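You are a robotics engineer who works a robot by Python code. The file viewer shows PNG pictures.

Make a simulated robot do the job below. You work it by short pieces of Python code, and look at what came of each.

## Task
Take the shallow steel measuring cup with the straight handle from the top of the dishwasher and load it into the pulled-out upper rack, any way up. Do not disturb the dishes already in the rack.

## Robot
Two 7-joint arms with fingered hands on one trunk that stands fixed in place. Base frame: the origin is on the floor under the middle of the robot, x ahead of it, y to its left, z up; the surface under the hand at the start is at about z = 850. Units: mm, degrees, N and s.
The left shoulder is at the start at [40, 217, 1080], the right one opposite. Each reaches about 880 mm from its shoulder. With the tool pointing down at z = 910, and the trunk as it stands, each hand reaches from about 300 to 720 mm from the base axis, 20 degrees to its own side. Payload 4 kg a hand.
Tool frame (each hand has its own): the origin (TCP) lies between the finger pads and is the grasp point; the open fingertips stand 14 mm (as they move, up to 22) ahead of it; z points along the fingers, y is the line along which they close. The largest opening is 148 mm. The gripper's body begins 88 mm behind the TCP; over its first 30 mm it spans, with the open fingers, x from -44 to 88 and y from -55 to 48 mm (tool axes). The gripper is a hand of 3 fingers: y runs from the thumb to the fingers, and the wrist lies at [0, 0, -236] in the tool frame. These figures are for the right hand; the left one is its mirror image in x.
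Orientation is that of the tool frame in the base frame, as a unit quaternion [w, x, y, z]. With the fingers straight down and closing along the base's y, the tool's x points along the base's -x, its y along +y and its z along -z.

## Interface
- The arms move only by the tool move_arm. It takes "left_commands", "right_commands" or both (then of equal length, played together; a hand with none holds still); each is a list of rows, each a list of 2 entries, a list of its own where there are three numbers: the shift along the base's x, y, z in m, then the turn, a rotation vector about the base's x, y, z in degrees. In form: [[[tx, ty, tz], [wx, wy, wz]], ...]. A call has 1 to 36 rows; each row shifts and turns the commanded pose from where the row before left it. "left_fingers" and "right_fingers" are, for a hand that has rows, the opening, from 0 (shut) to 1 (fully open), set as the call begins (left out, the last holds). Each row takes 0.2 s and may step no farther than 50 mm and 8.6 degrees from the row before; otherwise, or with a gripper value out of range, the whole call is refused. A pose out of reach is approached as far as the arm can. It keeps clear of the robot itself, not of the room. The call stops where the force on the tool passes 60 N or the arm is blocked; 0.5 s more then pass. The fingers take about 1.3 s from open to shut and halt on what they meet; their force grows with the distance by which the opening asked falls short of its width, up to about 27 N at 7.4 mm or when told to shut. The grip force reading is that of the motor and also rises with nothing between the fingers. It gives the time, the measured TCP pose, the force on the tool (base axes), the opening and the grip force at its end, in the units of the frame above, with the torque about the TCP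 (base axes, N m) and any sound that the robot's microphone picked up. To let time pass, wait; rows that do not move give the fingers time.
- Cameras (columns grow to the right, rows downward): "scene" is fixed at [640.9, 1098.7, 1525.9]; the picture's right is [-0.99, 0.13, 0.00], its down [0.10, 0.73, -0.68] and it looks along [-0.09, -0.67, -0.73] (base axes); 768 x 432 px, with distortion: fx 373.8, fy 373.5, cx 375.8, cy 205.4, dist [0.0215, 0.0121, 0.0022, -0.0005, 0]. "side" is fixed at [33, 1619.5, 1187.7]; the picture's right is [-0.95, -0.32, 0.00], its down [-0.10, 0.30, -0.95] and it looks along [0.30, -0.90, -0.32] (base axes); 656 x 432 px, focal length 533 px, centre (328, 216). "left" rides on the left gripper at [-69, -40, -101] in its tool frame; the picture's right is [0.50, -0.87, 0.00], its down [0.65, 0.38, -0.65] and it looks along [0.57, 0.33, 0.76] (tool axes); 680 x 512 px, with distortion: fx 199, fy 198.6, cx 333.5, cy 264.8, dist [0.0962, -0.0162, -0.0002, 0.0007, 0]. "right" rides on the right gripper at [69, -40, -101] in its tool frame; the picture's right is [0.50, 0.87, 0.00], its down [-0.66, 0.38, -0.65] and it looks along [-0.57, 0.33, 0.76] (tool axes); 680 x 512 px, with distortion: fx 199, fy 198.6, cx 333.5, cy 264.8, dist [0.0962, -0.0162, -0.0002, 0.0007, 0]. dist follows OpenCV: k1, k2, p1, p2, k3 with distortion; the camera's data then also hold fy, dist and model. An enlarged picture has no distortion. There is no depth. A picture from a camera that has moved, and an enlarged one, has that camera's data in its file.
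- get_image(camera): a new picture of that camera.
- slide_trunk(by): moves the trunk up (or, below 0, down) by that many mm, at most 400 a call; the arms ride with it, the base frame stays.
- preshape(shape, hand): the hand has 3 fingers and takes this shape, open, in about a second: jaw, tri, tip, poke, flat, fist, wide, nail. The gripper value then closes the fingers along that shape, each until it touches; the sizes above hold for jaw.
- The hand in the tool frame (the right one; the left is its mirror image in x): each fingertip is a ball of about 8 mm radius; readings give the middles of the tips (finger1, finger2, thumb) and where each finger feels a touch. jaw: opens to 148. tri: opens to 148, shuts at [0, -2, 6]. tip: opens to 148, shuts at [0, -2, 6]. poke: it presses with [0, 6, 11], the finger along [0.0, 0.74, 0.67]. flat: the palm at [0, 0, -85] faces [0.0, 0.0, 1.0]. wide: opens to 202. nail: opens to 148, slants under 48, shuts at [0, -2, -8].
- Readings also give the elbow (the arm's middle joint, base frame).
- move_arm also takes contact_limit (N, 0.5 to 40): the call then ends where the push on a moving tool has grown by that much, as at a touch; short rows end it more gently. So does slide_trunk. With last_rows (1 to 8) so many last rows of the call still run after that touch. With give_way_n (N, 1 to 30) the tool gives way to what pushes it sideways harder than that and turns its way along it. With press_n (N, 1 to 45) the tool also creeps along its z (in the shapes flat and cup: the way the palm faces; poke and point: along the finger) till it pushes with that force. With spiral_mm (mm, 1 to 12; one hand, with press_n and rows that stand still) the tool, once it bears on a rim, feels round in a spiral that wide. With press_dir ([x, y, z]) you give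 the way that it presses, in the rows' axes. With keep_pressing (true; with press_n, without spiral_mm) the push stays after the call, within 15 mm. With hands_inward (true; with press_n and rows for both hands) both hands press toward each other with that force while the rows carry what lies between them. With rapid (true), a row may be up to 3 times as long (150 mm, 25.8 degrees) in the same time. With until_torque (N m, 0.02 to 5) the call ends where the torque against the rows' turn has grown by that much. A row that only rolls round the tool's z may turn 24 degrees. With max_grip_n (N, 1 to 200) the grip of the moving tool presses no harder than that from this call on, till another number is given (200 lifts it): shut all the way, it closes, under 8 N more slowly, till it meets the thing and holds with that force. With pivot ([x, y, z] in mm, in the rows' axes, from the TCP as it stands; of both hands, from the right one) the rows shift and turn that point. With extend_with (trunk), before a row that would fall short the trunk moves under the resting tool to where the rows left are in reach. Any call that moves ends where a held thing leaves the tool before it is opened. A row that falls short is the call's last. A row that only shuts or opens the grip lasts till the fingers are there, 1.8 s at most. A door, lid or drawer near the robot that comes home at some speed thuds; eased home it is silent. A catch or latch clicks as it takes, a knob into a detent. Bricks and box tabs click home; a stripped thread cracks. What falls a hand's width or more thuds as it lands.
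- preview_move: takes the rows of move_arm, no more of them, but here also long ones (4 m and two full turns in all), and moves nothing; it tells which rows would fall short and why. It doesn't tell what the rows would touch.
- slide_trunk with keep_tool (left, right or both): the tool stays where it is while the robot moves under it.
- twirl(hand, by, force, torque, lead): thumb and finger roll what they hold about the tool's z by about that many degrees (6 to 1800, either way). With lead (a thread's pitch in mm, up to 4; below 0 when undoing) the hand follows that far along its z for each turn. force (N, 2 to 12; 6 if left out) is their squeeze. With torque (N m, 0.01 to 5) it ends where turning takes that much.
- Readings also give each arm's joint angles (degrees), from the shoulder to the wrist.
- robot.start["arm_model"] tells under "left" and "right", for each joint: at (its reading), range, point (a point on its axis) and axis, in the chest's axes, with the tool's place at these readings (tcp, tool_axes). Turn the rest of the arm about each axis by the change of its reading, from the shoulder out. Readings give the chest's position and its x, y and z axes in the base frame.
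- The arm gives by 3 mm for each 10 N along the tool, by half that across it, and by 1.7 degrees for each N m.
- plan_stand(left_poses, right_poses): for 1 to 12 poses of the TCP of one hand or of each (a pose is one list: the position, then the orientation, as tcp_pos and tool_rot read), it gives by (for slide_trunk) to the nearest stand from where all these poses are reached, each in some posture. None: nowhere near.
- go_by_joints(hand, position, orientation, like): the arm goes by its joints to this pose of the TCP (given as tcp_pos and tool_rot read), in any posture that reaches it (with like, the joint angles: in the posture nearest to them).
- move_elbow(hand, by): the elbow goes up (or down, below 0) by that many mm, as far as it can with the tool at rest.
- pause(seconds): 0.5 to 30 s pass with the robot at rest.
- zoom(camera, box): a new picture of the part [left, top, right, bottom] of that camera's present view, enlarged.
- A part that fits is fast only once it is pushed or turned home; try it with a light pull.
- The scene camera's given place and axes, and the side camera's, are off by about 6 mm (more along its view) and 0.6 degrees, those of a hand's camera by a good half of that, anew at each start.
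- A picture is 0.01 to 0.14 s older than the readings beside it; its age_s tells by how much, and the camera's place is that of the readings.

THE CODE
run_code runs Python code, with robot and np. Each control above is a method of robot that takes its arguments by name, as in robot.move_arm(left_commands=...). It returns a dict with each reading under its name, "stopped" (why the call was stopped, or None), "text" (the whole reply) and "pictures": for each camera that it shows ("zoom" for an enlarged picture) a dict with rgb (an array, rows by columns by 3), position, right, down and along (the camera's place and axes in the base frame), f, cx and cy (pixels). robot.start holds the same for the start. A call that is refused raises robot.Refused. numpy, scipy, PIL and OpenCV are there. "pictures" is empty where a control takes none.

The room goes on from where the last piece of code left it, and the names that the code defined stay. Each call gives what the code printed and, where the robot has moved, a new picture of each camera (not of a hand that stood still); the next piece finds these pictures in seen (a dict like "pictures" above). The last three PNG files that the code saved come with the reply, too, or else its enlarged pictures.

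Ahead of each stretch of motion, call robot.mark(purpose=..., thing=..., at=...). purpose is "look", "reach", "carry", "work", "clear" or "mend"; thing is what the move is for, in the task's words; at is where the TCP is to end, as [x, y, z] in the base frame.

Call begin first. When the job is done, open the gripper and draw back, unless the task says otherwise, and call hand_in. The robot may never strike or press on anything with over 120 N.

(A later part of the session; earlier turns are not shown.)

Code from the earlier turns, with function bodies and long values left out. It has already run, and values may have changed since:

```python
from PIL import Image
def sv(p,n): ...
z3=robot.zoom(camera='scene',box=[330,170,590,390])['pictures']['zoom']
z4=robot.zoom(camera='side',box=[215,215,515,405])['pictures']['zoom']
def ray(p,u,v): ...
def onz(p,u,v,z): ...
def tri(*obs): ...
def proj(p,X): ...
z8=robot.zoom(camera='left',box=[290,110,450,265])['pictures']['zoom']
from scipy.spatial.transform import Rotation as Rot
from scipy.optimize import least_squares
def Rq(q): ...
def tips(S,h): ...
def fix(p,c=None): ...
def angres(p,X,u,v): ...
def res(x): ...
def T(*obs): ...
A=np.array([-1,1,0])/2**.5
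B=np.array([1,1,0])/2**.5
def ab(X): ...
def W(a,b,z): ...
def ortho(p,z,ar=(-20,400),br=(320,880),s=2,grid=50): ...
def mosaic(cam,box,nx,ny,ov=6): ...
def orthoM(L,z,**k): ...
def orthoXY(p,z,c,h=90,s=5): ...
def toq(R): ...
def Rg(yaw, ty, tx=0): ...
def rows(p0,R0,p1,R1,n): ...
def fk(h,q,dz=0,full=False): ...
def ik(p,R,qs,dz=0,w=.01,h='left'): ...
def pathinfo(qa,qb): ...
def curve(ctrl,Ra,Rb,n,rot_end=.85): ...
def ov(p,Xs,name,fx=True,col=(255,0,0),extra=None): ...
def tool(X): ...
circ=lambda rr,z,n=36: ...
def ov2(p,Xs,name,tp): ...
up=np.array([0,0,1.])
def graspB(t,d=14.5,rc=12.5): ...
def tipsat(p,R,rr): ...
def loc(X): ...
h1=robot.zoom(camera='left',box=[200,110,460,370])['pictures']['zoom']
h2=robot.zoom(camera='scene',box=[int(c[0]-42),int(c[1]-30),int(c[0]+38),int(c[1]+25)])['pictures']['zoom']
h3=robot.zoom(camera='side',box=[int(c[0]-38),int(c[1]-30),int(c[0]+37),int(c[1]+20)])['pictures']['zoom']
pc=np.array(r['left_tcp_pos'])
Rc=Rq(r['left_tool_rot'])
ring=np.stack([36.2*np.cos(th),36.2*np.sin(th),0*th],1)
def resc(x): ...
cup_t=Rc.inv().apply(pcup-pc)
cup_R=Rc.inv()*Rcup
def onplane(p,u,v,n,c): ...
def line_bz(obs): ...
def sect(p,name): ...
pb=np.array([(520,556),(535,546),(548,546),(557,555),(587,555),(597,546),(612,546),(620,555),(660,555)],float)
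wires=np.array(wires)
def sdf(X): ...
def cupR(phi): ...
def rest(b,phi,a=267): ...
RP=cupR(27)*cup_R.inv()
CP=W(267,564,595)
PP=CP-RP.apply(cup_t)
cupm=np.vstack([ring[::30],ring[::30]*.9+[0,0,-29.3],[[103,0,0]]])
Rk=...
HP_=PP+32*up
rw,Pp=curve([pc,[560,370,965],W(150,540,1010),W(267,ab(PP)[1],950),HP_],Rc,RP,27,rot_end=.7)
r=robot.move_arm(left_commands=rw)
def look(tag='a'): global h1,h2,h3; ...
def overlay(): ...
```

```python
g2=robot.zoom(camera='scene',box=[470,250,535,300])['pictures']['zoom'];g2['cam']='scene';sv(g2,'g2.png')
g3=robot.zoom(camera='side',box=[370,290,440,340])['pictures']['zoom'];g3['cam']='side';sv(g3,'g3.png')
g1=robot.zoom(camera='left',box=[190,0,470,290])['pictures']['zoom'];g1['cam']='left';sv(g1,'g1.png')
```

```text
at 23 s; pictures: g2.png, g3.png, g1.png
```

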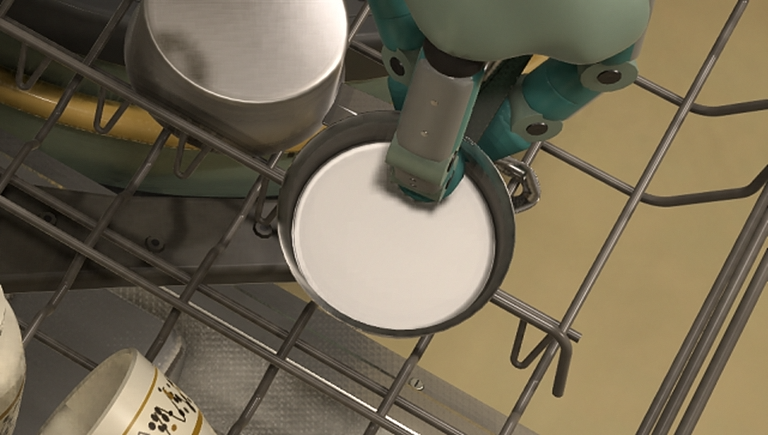

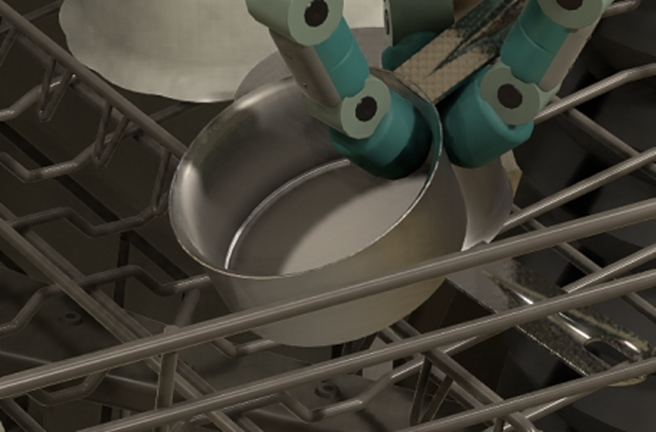

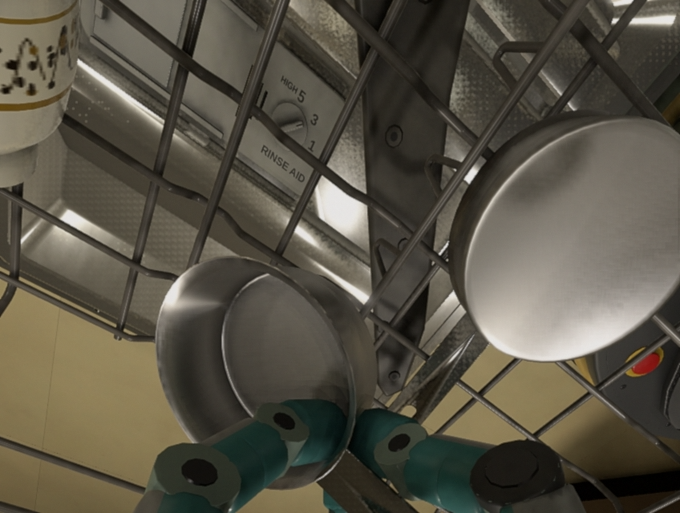

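```python
pc=np.array(r['left_tcp_pos']);Rc=Rq(r['left_tool_rot'])
Rcup0=Rc*cup_R;pcup0=pc+Rc.apply(cup_t)
RIM={'s':[(277,220),(295,160),(350,117),(385,110),(490,160),(514,225),(495,290),(440,330),(400,338),(330,312),(290,265)],
'd':[(169,208),(185,152),(235,100),(285,76),(440,130),(430,180),(380,243),(320,270),(265,277),(200,262)],
'h':[(156,335),(175,280),(228,256),(290,278),(335,330),(356,400),(345,450),(285,490),(175,412)]}
RL=[{'s':[(80,68),(270,172),(520,310)],'d':[(50,42),(160,140),(430,352)],'h':[(565,22),(440,208),(375,298)],'l':[(254,170),(214,320)]},
{'s':[(60,238),(270,356),(380,424)],'h':[(280,5),(235,140),(198,250)],'l':[(162,160),(139,285)]},
{'s':[(100,232),(300,345)],'h':[(392,20),(330,140),(283,245)],'l':[(166,290)]}]
fixed={'s':fix(g2),'d':fix(g3),'l':fix(z8)}
def resj(x):
    cam=dict(fixed);cam['h']=fix(g1,x[6:12]);o=list(x[6:9]/2.5)+list(x[9:12]/.6)
    R=Rot.from_rotvec(x[3:6],degrees=True)*Rcup0;c=pcup0+x[:3];n=R.apply([0,0,1])
    for k,L in RIM.items():
        for u,v in L:
            o_,d_=ray(cam[k],u,v);X=o_+d_*((c-o_)@n)/(d_@n);o.append((np.linalg.norm(X-c)-36.2)/.6)
    for i,Lr in enumerate(RL):
        for k,L in Lr.items():
            for u,v in L:
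                o_,d_=ray(cam[k],u,v);o2=np.array([o_@B,o_[2]]);d2=np.array([d_@B,d_[2]]);nn=np.array([-d2[1],d2[0]])/np.linalg.norm(d2)
                o.append(nn@(x[12+2*i:14+2*i]-o2)/.8)
    o.append(x[5]/.1)
    return np.array(o)
o=least_squares(resj,np.r_[np.zeros(12),531,577,595,575,570,552],loss='soft_l1');x=o.x
print(x.round(1),np.abs(o.fun).max().round(1),o.fun.std().round(2))
Rn=Rot.from_rotvec(x[3:6],degrees=True)*Rcup0;cn=pcup0+x[:3];n=Rn.apply([0,0,1]);print('cup',ab(cn),'normal a,b',np.degrees(np.arcsin([n@A,n@B])).round(1))
```

```text
[ 1.000e-01 -5.600e+00 -1.400e+00 -1.100e+00  4.000e-01 -0.000e+00
  0.000e+00 -5.000e-01 -1.400e+00 -1.000e+00 -3.000e-01 -6.000e-01
  5.263e+02  5.712e+02  5.939e+02  5.730e+02  5.678e+02  5.496e+02] 3.1 1.08
cup [262.6 561.  627.7] normal a,b [ 0.7 27.9]
at 23 s; pictures: none, as the robot has not moved
```

```python
for i,b in enumerate((529,595.5,569)):
    RL[i]['l']=[tuple(proj(fixed['l'],W(a,b,555))[0]) for a in (150,250)]
o=least_squares(resj,np.r_[np.zeros(12),531,577,595,575,570,552],loss='soft_l1');x=o.x
np.set_printoptions(suppress=True)
print(x.round(1),o.fun.round(1))
Rn=Rot.from_rotvec(x[3:6],degrees=True)*Rcup0;cn=pcup0+x[:3];n=Rn.apply([0,0,1]);print('cup',ab(cn),'normal a,b',np.degrees(np.arcsin([n@A,n@B])).round(1))
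Wm=[W(a,*x[12+2*i:14+2*i]) for i in range(3) for a in range(150,310,6)]
X=cn+Rn.apply(ring[::20])
ov(fix(g1,x[6:12]),Wm,'a1.png',fx=False,col=(0,255,0),extra=X);ov(g2,Wm,'a2.png',col=(0,255,0),extra=X);ov(g3,Wm,'a3.png',col=(0,255,0),extra=X)
```

```text
[  0.2  -5.4  -1.5  -0.8   0.1  -0.   -0.   -1.2  -2.8  -0.1  -0.4  -0.2
 531.2 577.3 594.9 574.4 568.9 551.4] [-0.  -0.5 -1.1 -0.1 -0.7 -0.3 -0.6 -0.8  0.2  0.9  0.8  0.  -0.9 -1.4
 -0.3 -1.7 -1.7  1.1  0.3 -0.  -1.1 -1.8 -1.9  1.2  0.4 -0.1  1.6  0.4
  0.5 -0.  -0.  -0.1  0.3 -0.3  0.3 -0.1  0.3  1.   1.4  0.4 -2.5 -1.6
 -0.9  0.7  0.2 -0.3 -0.3 -0.3  1.2 -0.2 -0.   0.4  0.8 -0.7 -0.7 -0.5
  0.5  0.2 -1.1  0.4  0.1  0.1 -0. ]
cup [262.6 561.2 627.6] normal a,b [ 0.7 27.5]
at 23 s; pictures: a1.png, a2.png, a3.png
```

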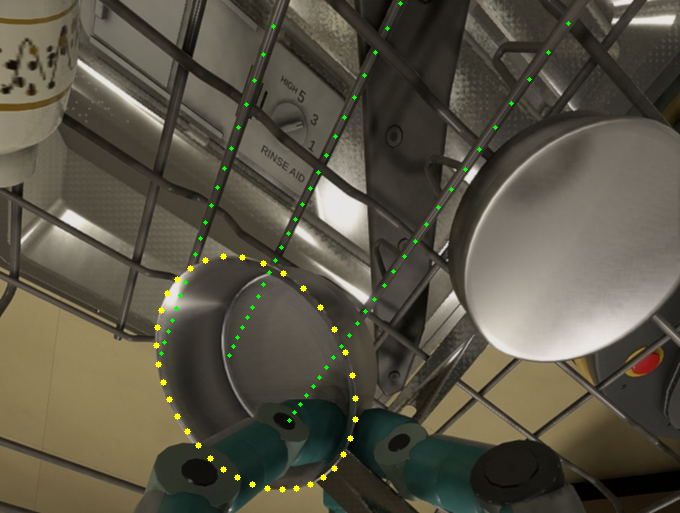

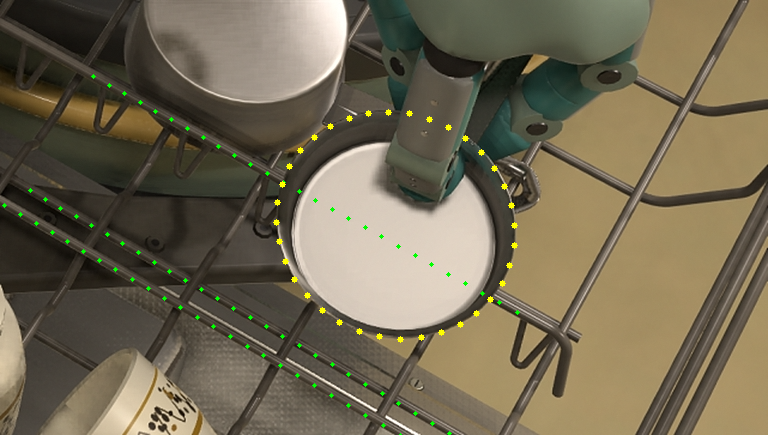

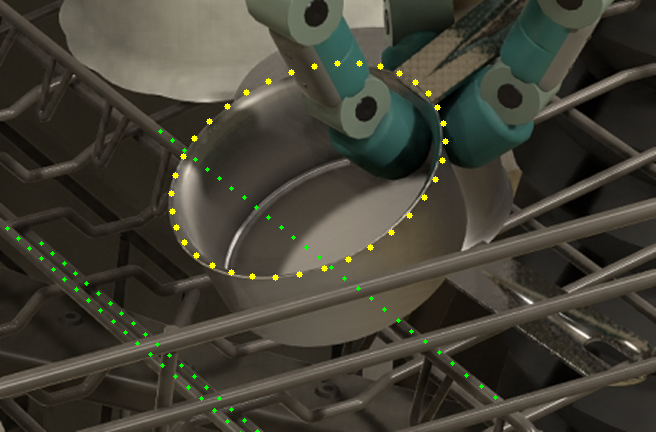

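```python
dl=4.4*A+3.0*B
steps=[dl*.45-6*up,dl*.4-6*up,dl*.15-6*up,-5*up,-4*up,-3*up,-2.5*up,-2*up]
rw=[[[float(v) for v in s/1000],[0,0,0]] for s in steps]
p_h=pc.copy()
r=robot.move_arm(left_commands=rw,contact_limit=2);print(r['stopped'],r['text'][:700])
print('cup now',ab(cn+np.array(r['left_tcp_pos'])-p_h))
def look():
    global g1,g2,g3
    g2=robot.zoom(camera='scene',box=[460,245,535,305])['pictures']['zoom'];g2['cam']='scene';sv(g2,'g2.png')
    g3=robot.zoom(camera='side',box=[365,295,445,355])['pictures']['zoom'];g3['cam']='side';sv(g3,'g3.png')
    g1=robot.zoom(camera='left',box=[190,70,470,360])['pictures']['zoom'];g1['cam']='left';sv(g1,'g1.png')
look()
```

```text
stopped in row 8 (left hand): the force on the tool changed by as much as was asked; the commanded pose now lies on the row's line, as far along as the tool got clock: 25.5
left_tcp_pos: [185.5, 563.2, 606.5]
left_tool_rot: [-0.037, -0.159, 0.986, 0.021]
left_ft_force: [-0.1, 0.5, 0.1]
left_wrist_torque: [0.0, 0.02, -0.01]
left_finger_gap: 4.4
left_gripper_force: 11.3
left_shape: jaw
left_fingertips: [[-9.6, 4.1, 5.5], [6.0, 2.6, 5.1], [-0.6, -7.2, 4.2]]
left_touch: [[-5.3, 1.9, 3.6], -, -]
left_joint angles: [93.0, 95.3, -144.1, 105.0, -123.0, 53.9, -67.4]
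left_elbow: [23.1, 580.3, 1059.9]
right_tcp_pos: [445.3, 80.4, 1054.0]
right_tool_rot: [-0.002, 0.0, 1.0, -0.001]
right_ft_force: [-0.8, -0.1, -0.3]
right_wrist_torque: [-0.01, 0.04, 0.02]
right_finger_gap: 148.1
right_gripper_force: 0.1
right_shape: jaw
right_fingertips: [[70.8, 41.0, 6.2], [-71
cup now [266.  563.7 595.4]
at 25 s; pictures: scene, left, side, g2.png, g3.png, g1.png
```

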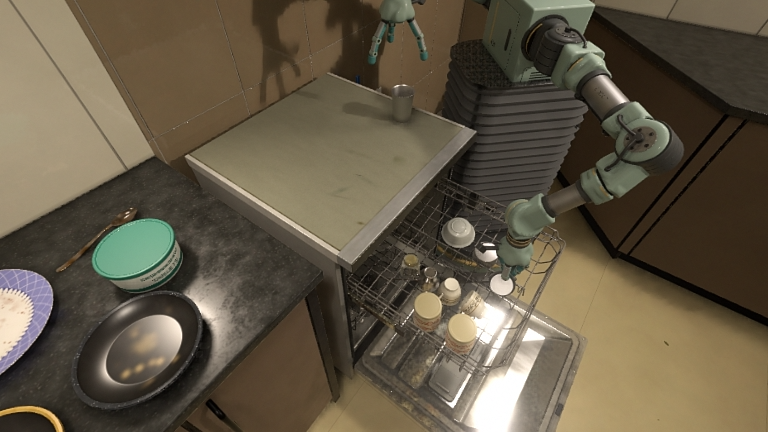

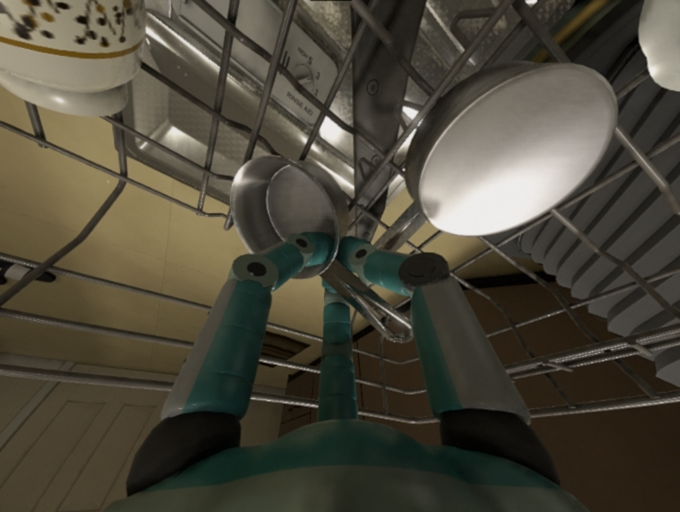

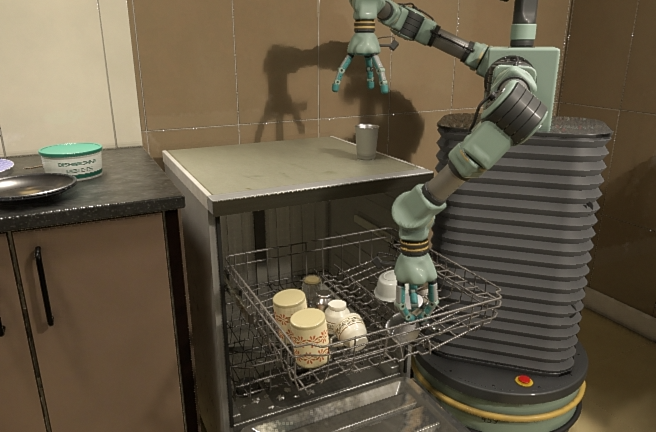

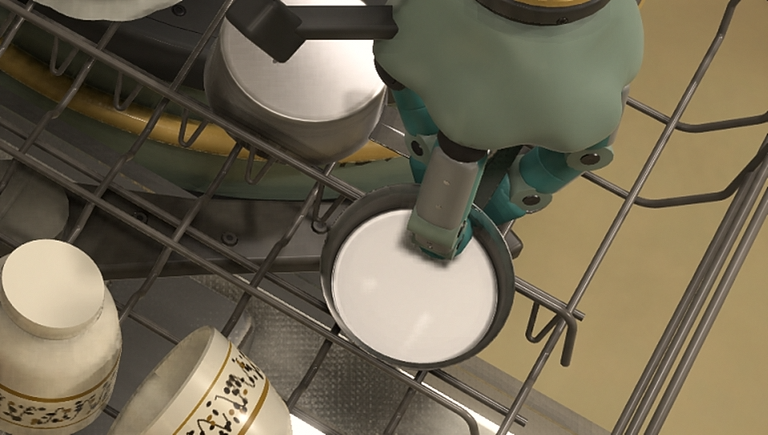

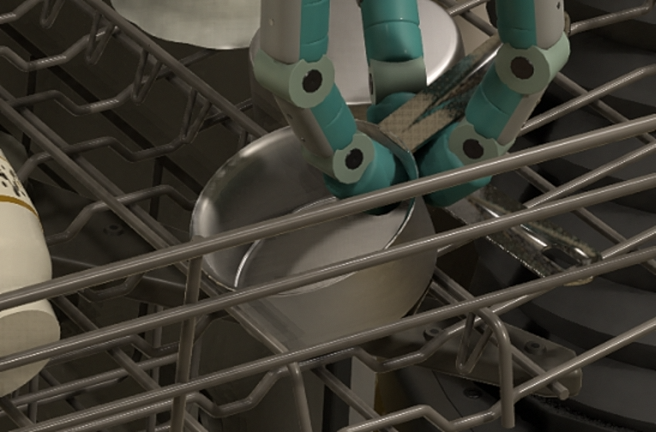

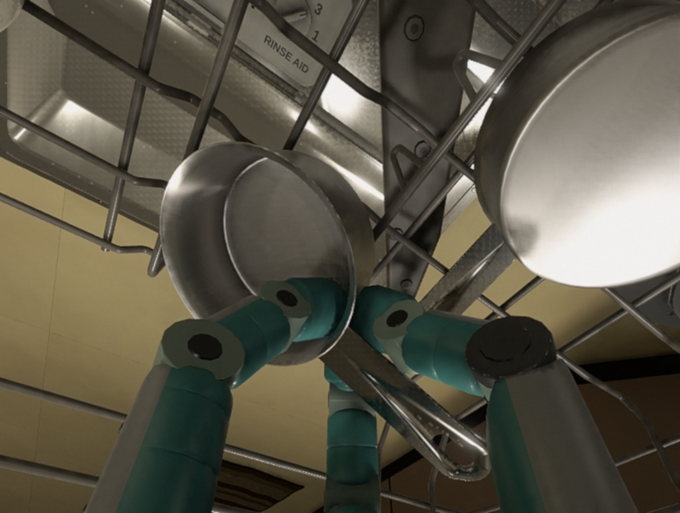

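```python
pc=np.array(r['left_tcp_pos']);Rc=Rq(r['left_tool_rot'])
END=pc+np.array([0,0,215.])
robot.mark(purpose='clear',thing='steel measuring cup',at=[float(v) for v in END])
r=robot.move_arm(left_commands=[[[0,0,0],[0,0,0]]]*3,left_fingers=.31);print(r['stopped'],r['text'][:600])
look()
```

```text
None clock: 27.2
left_tcp_pos: [186.6, 564.9, 605.7]
left_tool_rot: [-0.037, -0.159, 0.986, 0.021]
left_ft_force: [0.8, -0.5, 0.8]
left_mean force: [-0.26, -0.2, -0.14]
left_wrist_torque: [0.01, -0.01, 0.0]
left_finger_gap: 45.7
left_gripper_force: 0.1
left_shape: jaw
left_fingertips: [[-27.1, 15.0, 5.8], [27.2, 14.8, 6.1], [0.1, -30.9, 6.5]]
left_joint angles: [93.0, 95.2, -144.0, 104.8, -122.7, 53.9, -67.7]
left_elbow: [28.3, 581.7, 1060.3]
right_tcp_pos: [445.2, 80.3, 1054.1]
right_tool_rot: [-0.001, 0.0, 1.0, -0.001]
right_ft_force: [-0.6, -0.7, -0.1]
right_mean force: [0.09, 0.05, -0.12]
right
at 27 s; pictures: scene, left, side, g2.png, g3.png, g1.png
```

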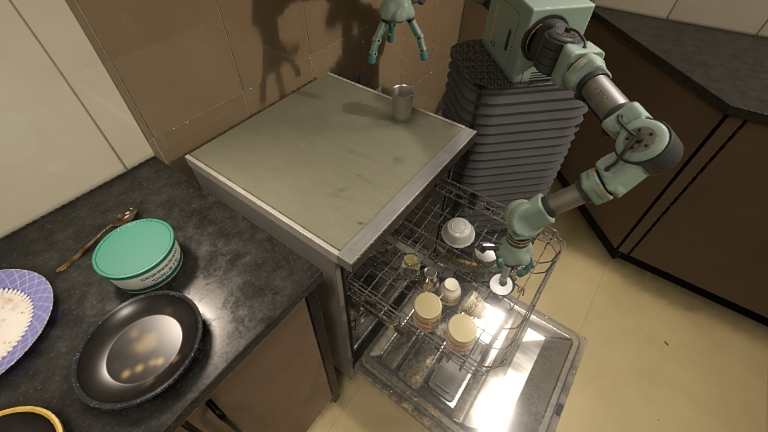

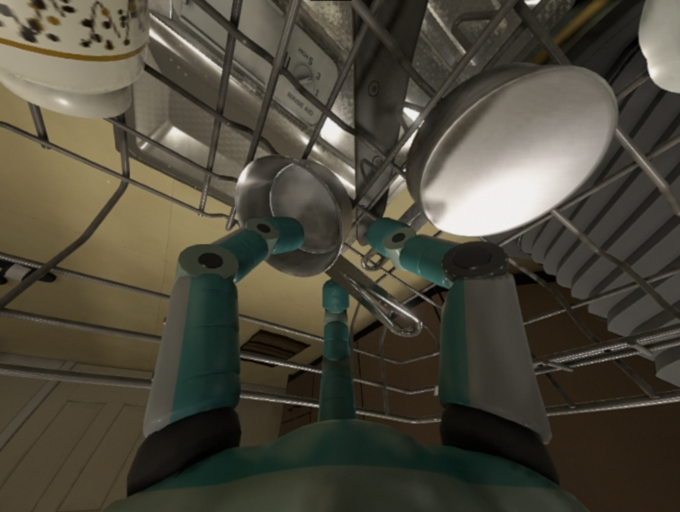

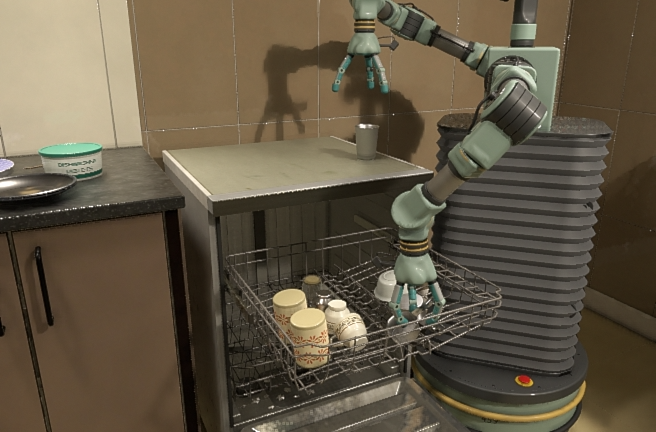

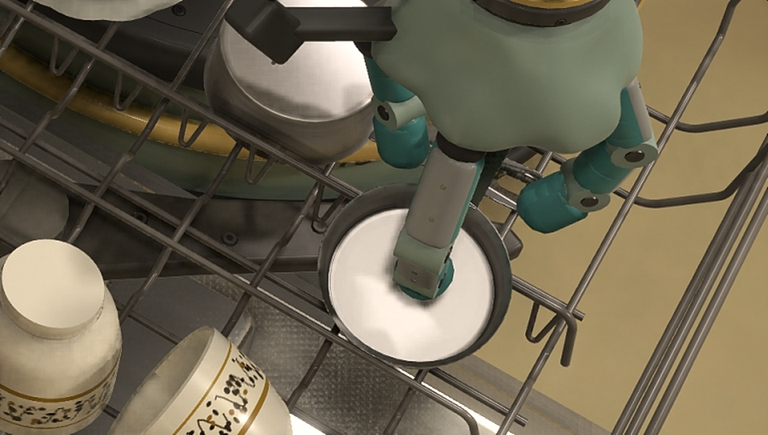

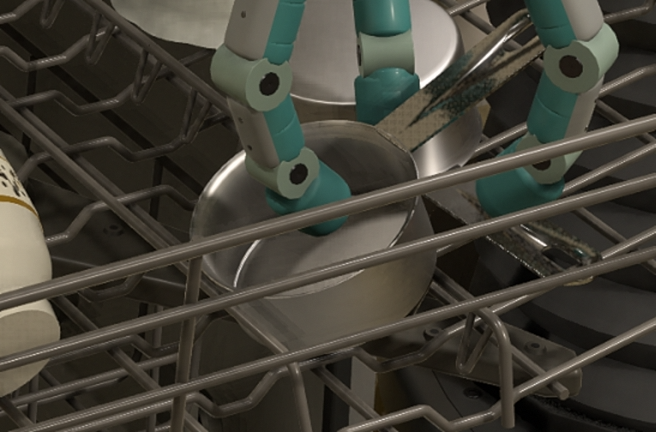

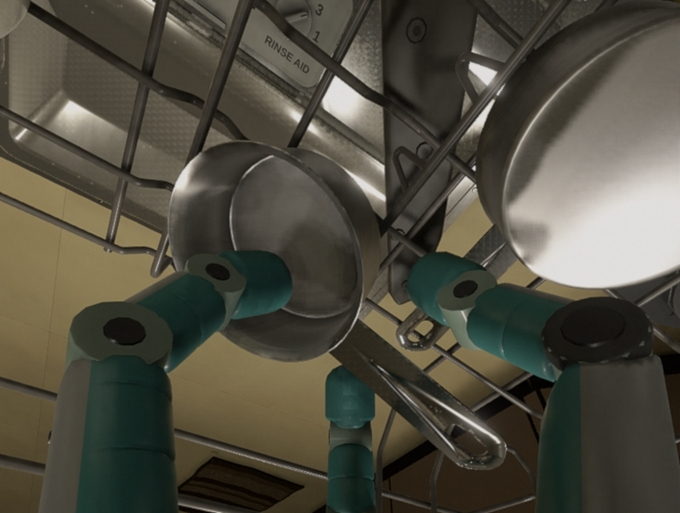

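```python
ra=[[[0,0,z/1000],[0,0,0]] for z in (7,14,22,28,29)]
rb=[[[0,0,z/1000],[0,0,0]] for z in (22,32,32,20,9)]
t=robot.preview_move(left_commands=ra+rb)['text'];print(t[:200])
if t.startswith('every'):
    r=robot.move_arm(left_commands=ra);print(r['stopped'],r['left_tcp_pos'],r['left_ft_force'])
    if r['stopped'] is None:
        r=robot.move_arm(left_commands=rb,left_fingers=1);print(r['stopped'],r['text'][:420])
    f3=robot.zoom(camera='scene',box=[330,170,590,390])['pictures']['zoom'];f4=robot.zoom(camera='side',box=[215,215,515,405])['pictures']['zoom']
    Image.fromarray(np.vstack([z3['rgb'],f3['rgb']])).save('f1.png');Image.fromarray(np.vstack([z4['rgb'],f4['rgb']])).save('f2.png')
    sv(robot.zoom(camera='left',box=[170,0,510,260])['pictures']['zoom'],'f3.png')
```

```text
every row is in reach
left fingertips at the last pose, as now bent (base frame): [[205.0, 587.0, 815.0], [154.0, 570.0, 818.0], [194.0, 535.0, 814.0]]
None [184.8, 564.5, 705.6] [0.8, -0.5, 0.9]
None clock: 30.2
left_tcp_pos: [185.3, 564.4, 823.3]
left_tool_rot: [-0.037, -0.159, 0.986, 0.021]
left_ft_force: [-0.3, 0.7, 0.2]
left_wrist_torque: [-0.01, 0.01, -0.01]
left_finger_gap: 146.6
left_gripper_force: 0.0
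left_shape: jaw
left_fingertips: [[-70.8, 41.7, 6.1], [71.0, 41.0, 6.2], [0.0, -81.9, 5.3]]
left_joint angles: [81.1, 113.1, -89.6, 121.4, -125.0, 104.2, -95.9]
left_elbow: [-73.8, 564.8, 1101.9]
right_tcp_p
at 30 s; pictures: scene, left, side, f1.png, f2.png, f3.png
```

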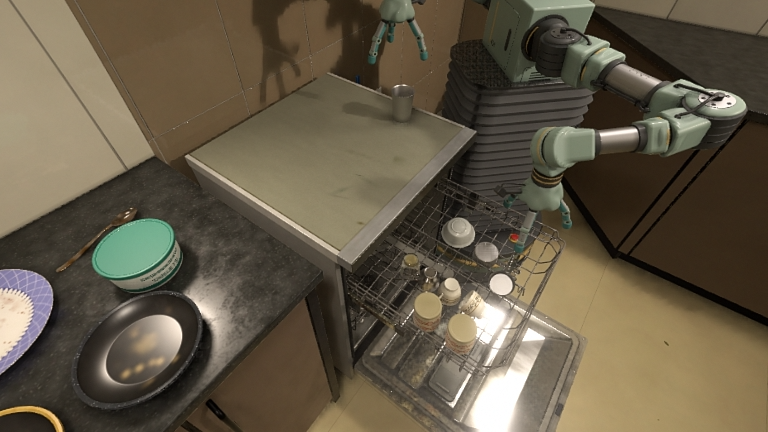

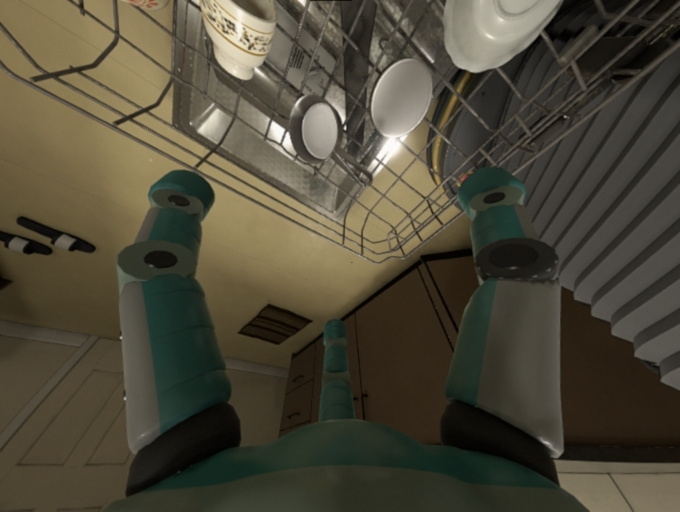

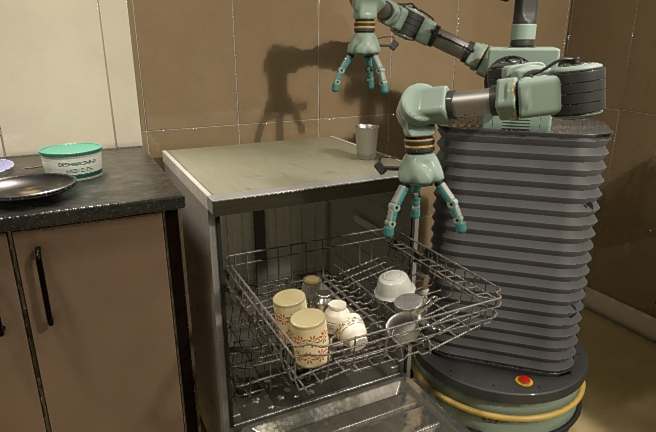

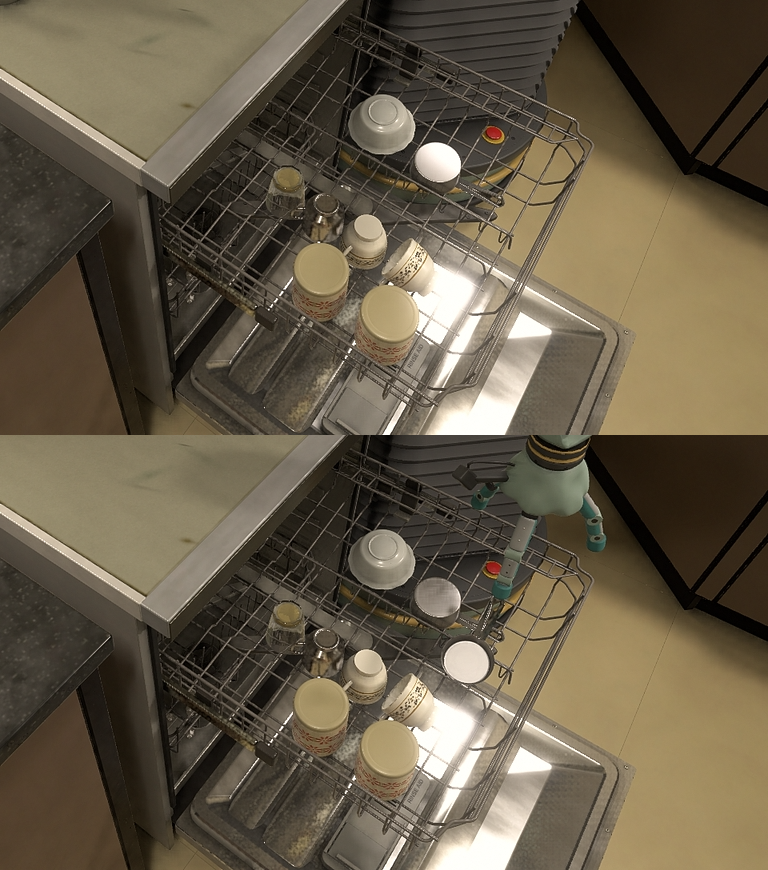

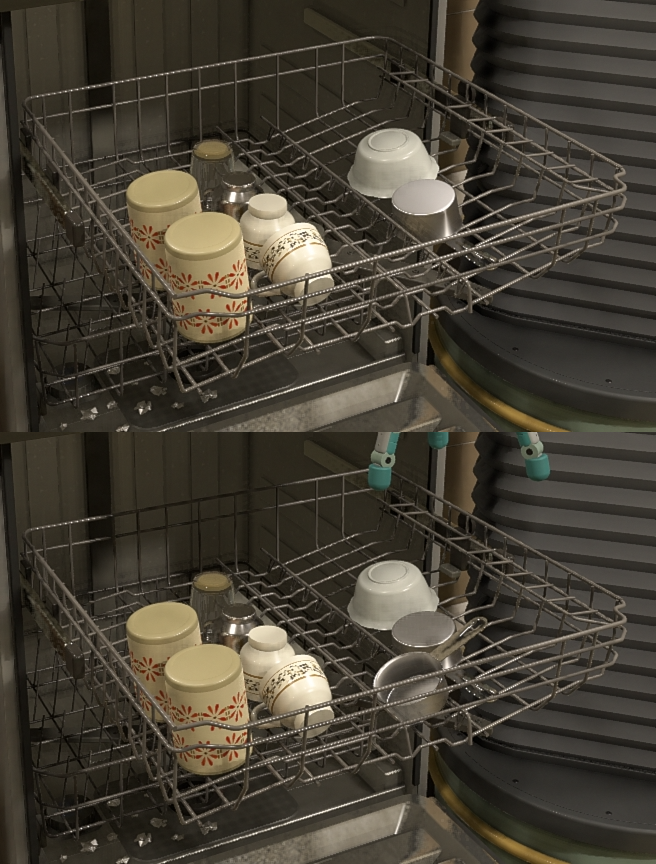

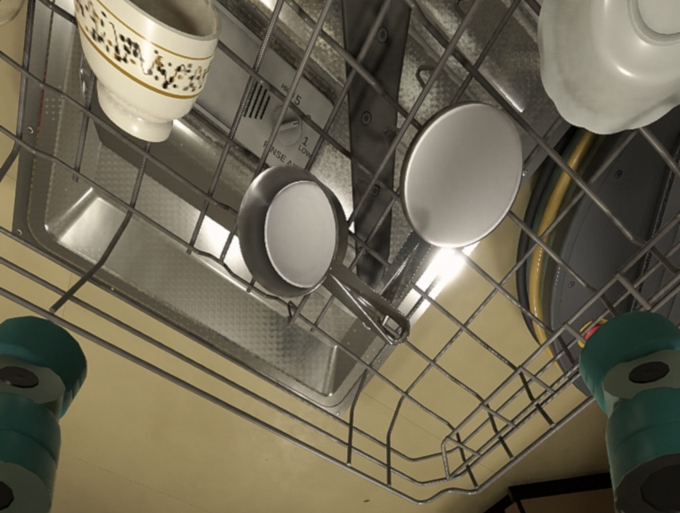

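Request:
hand_in()

```text
Handed in.
```

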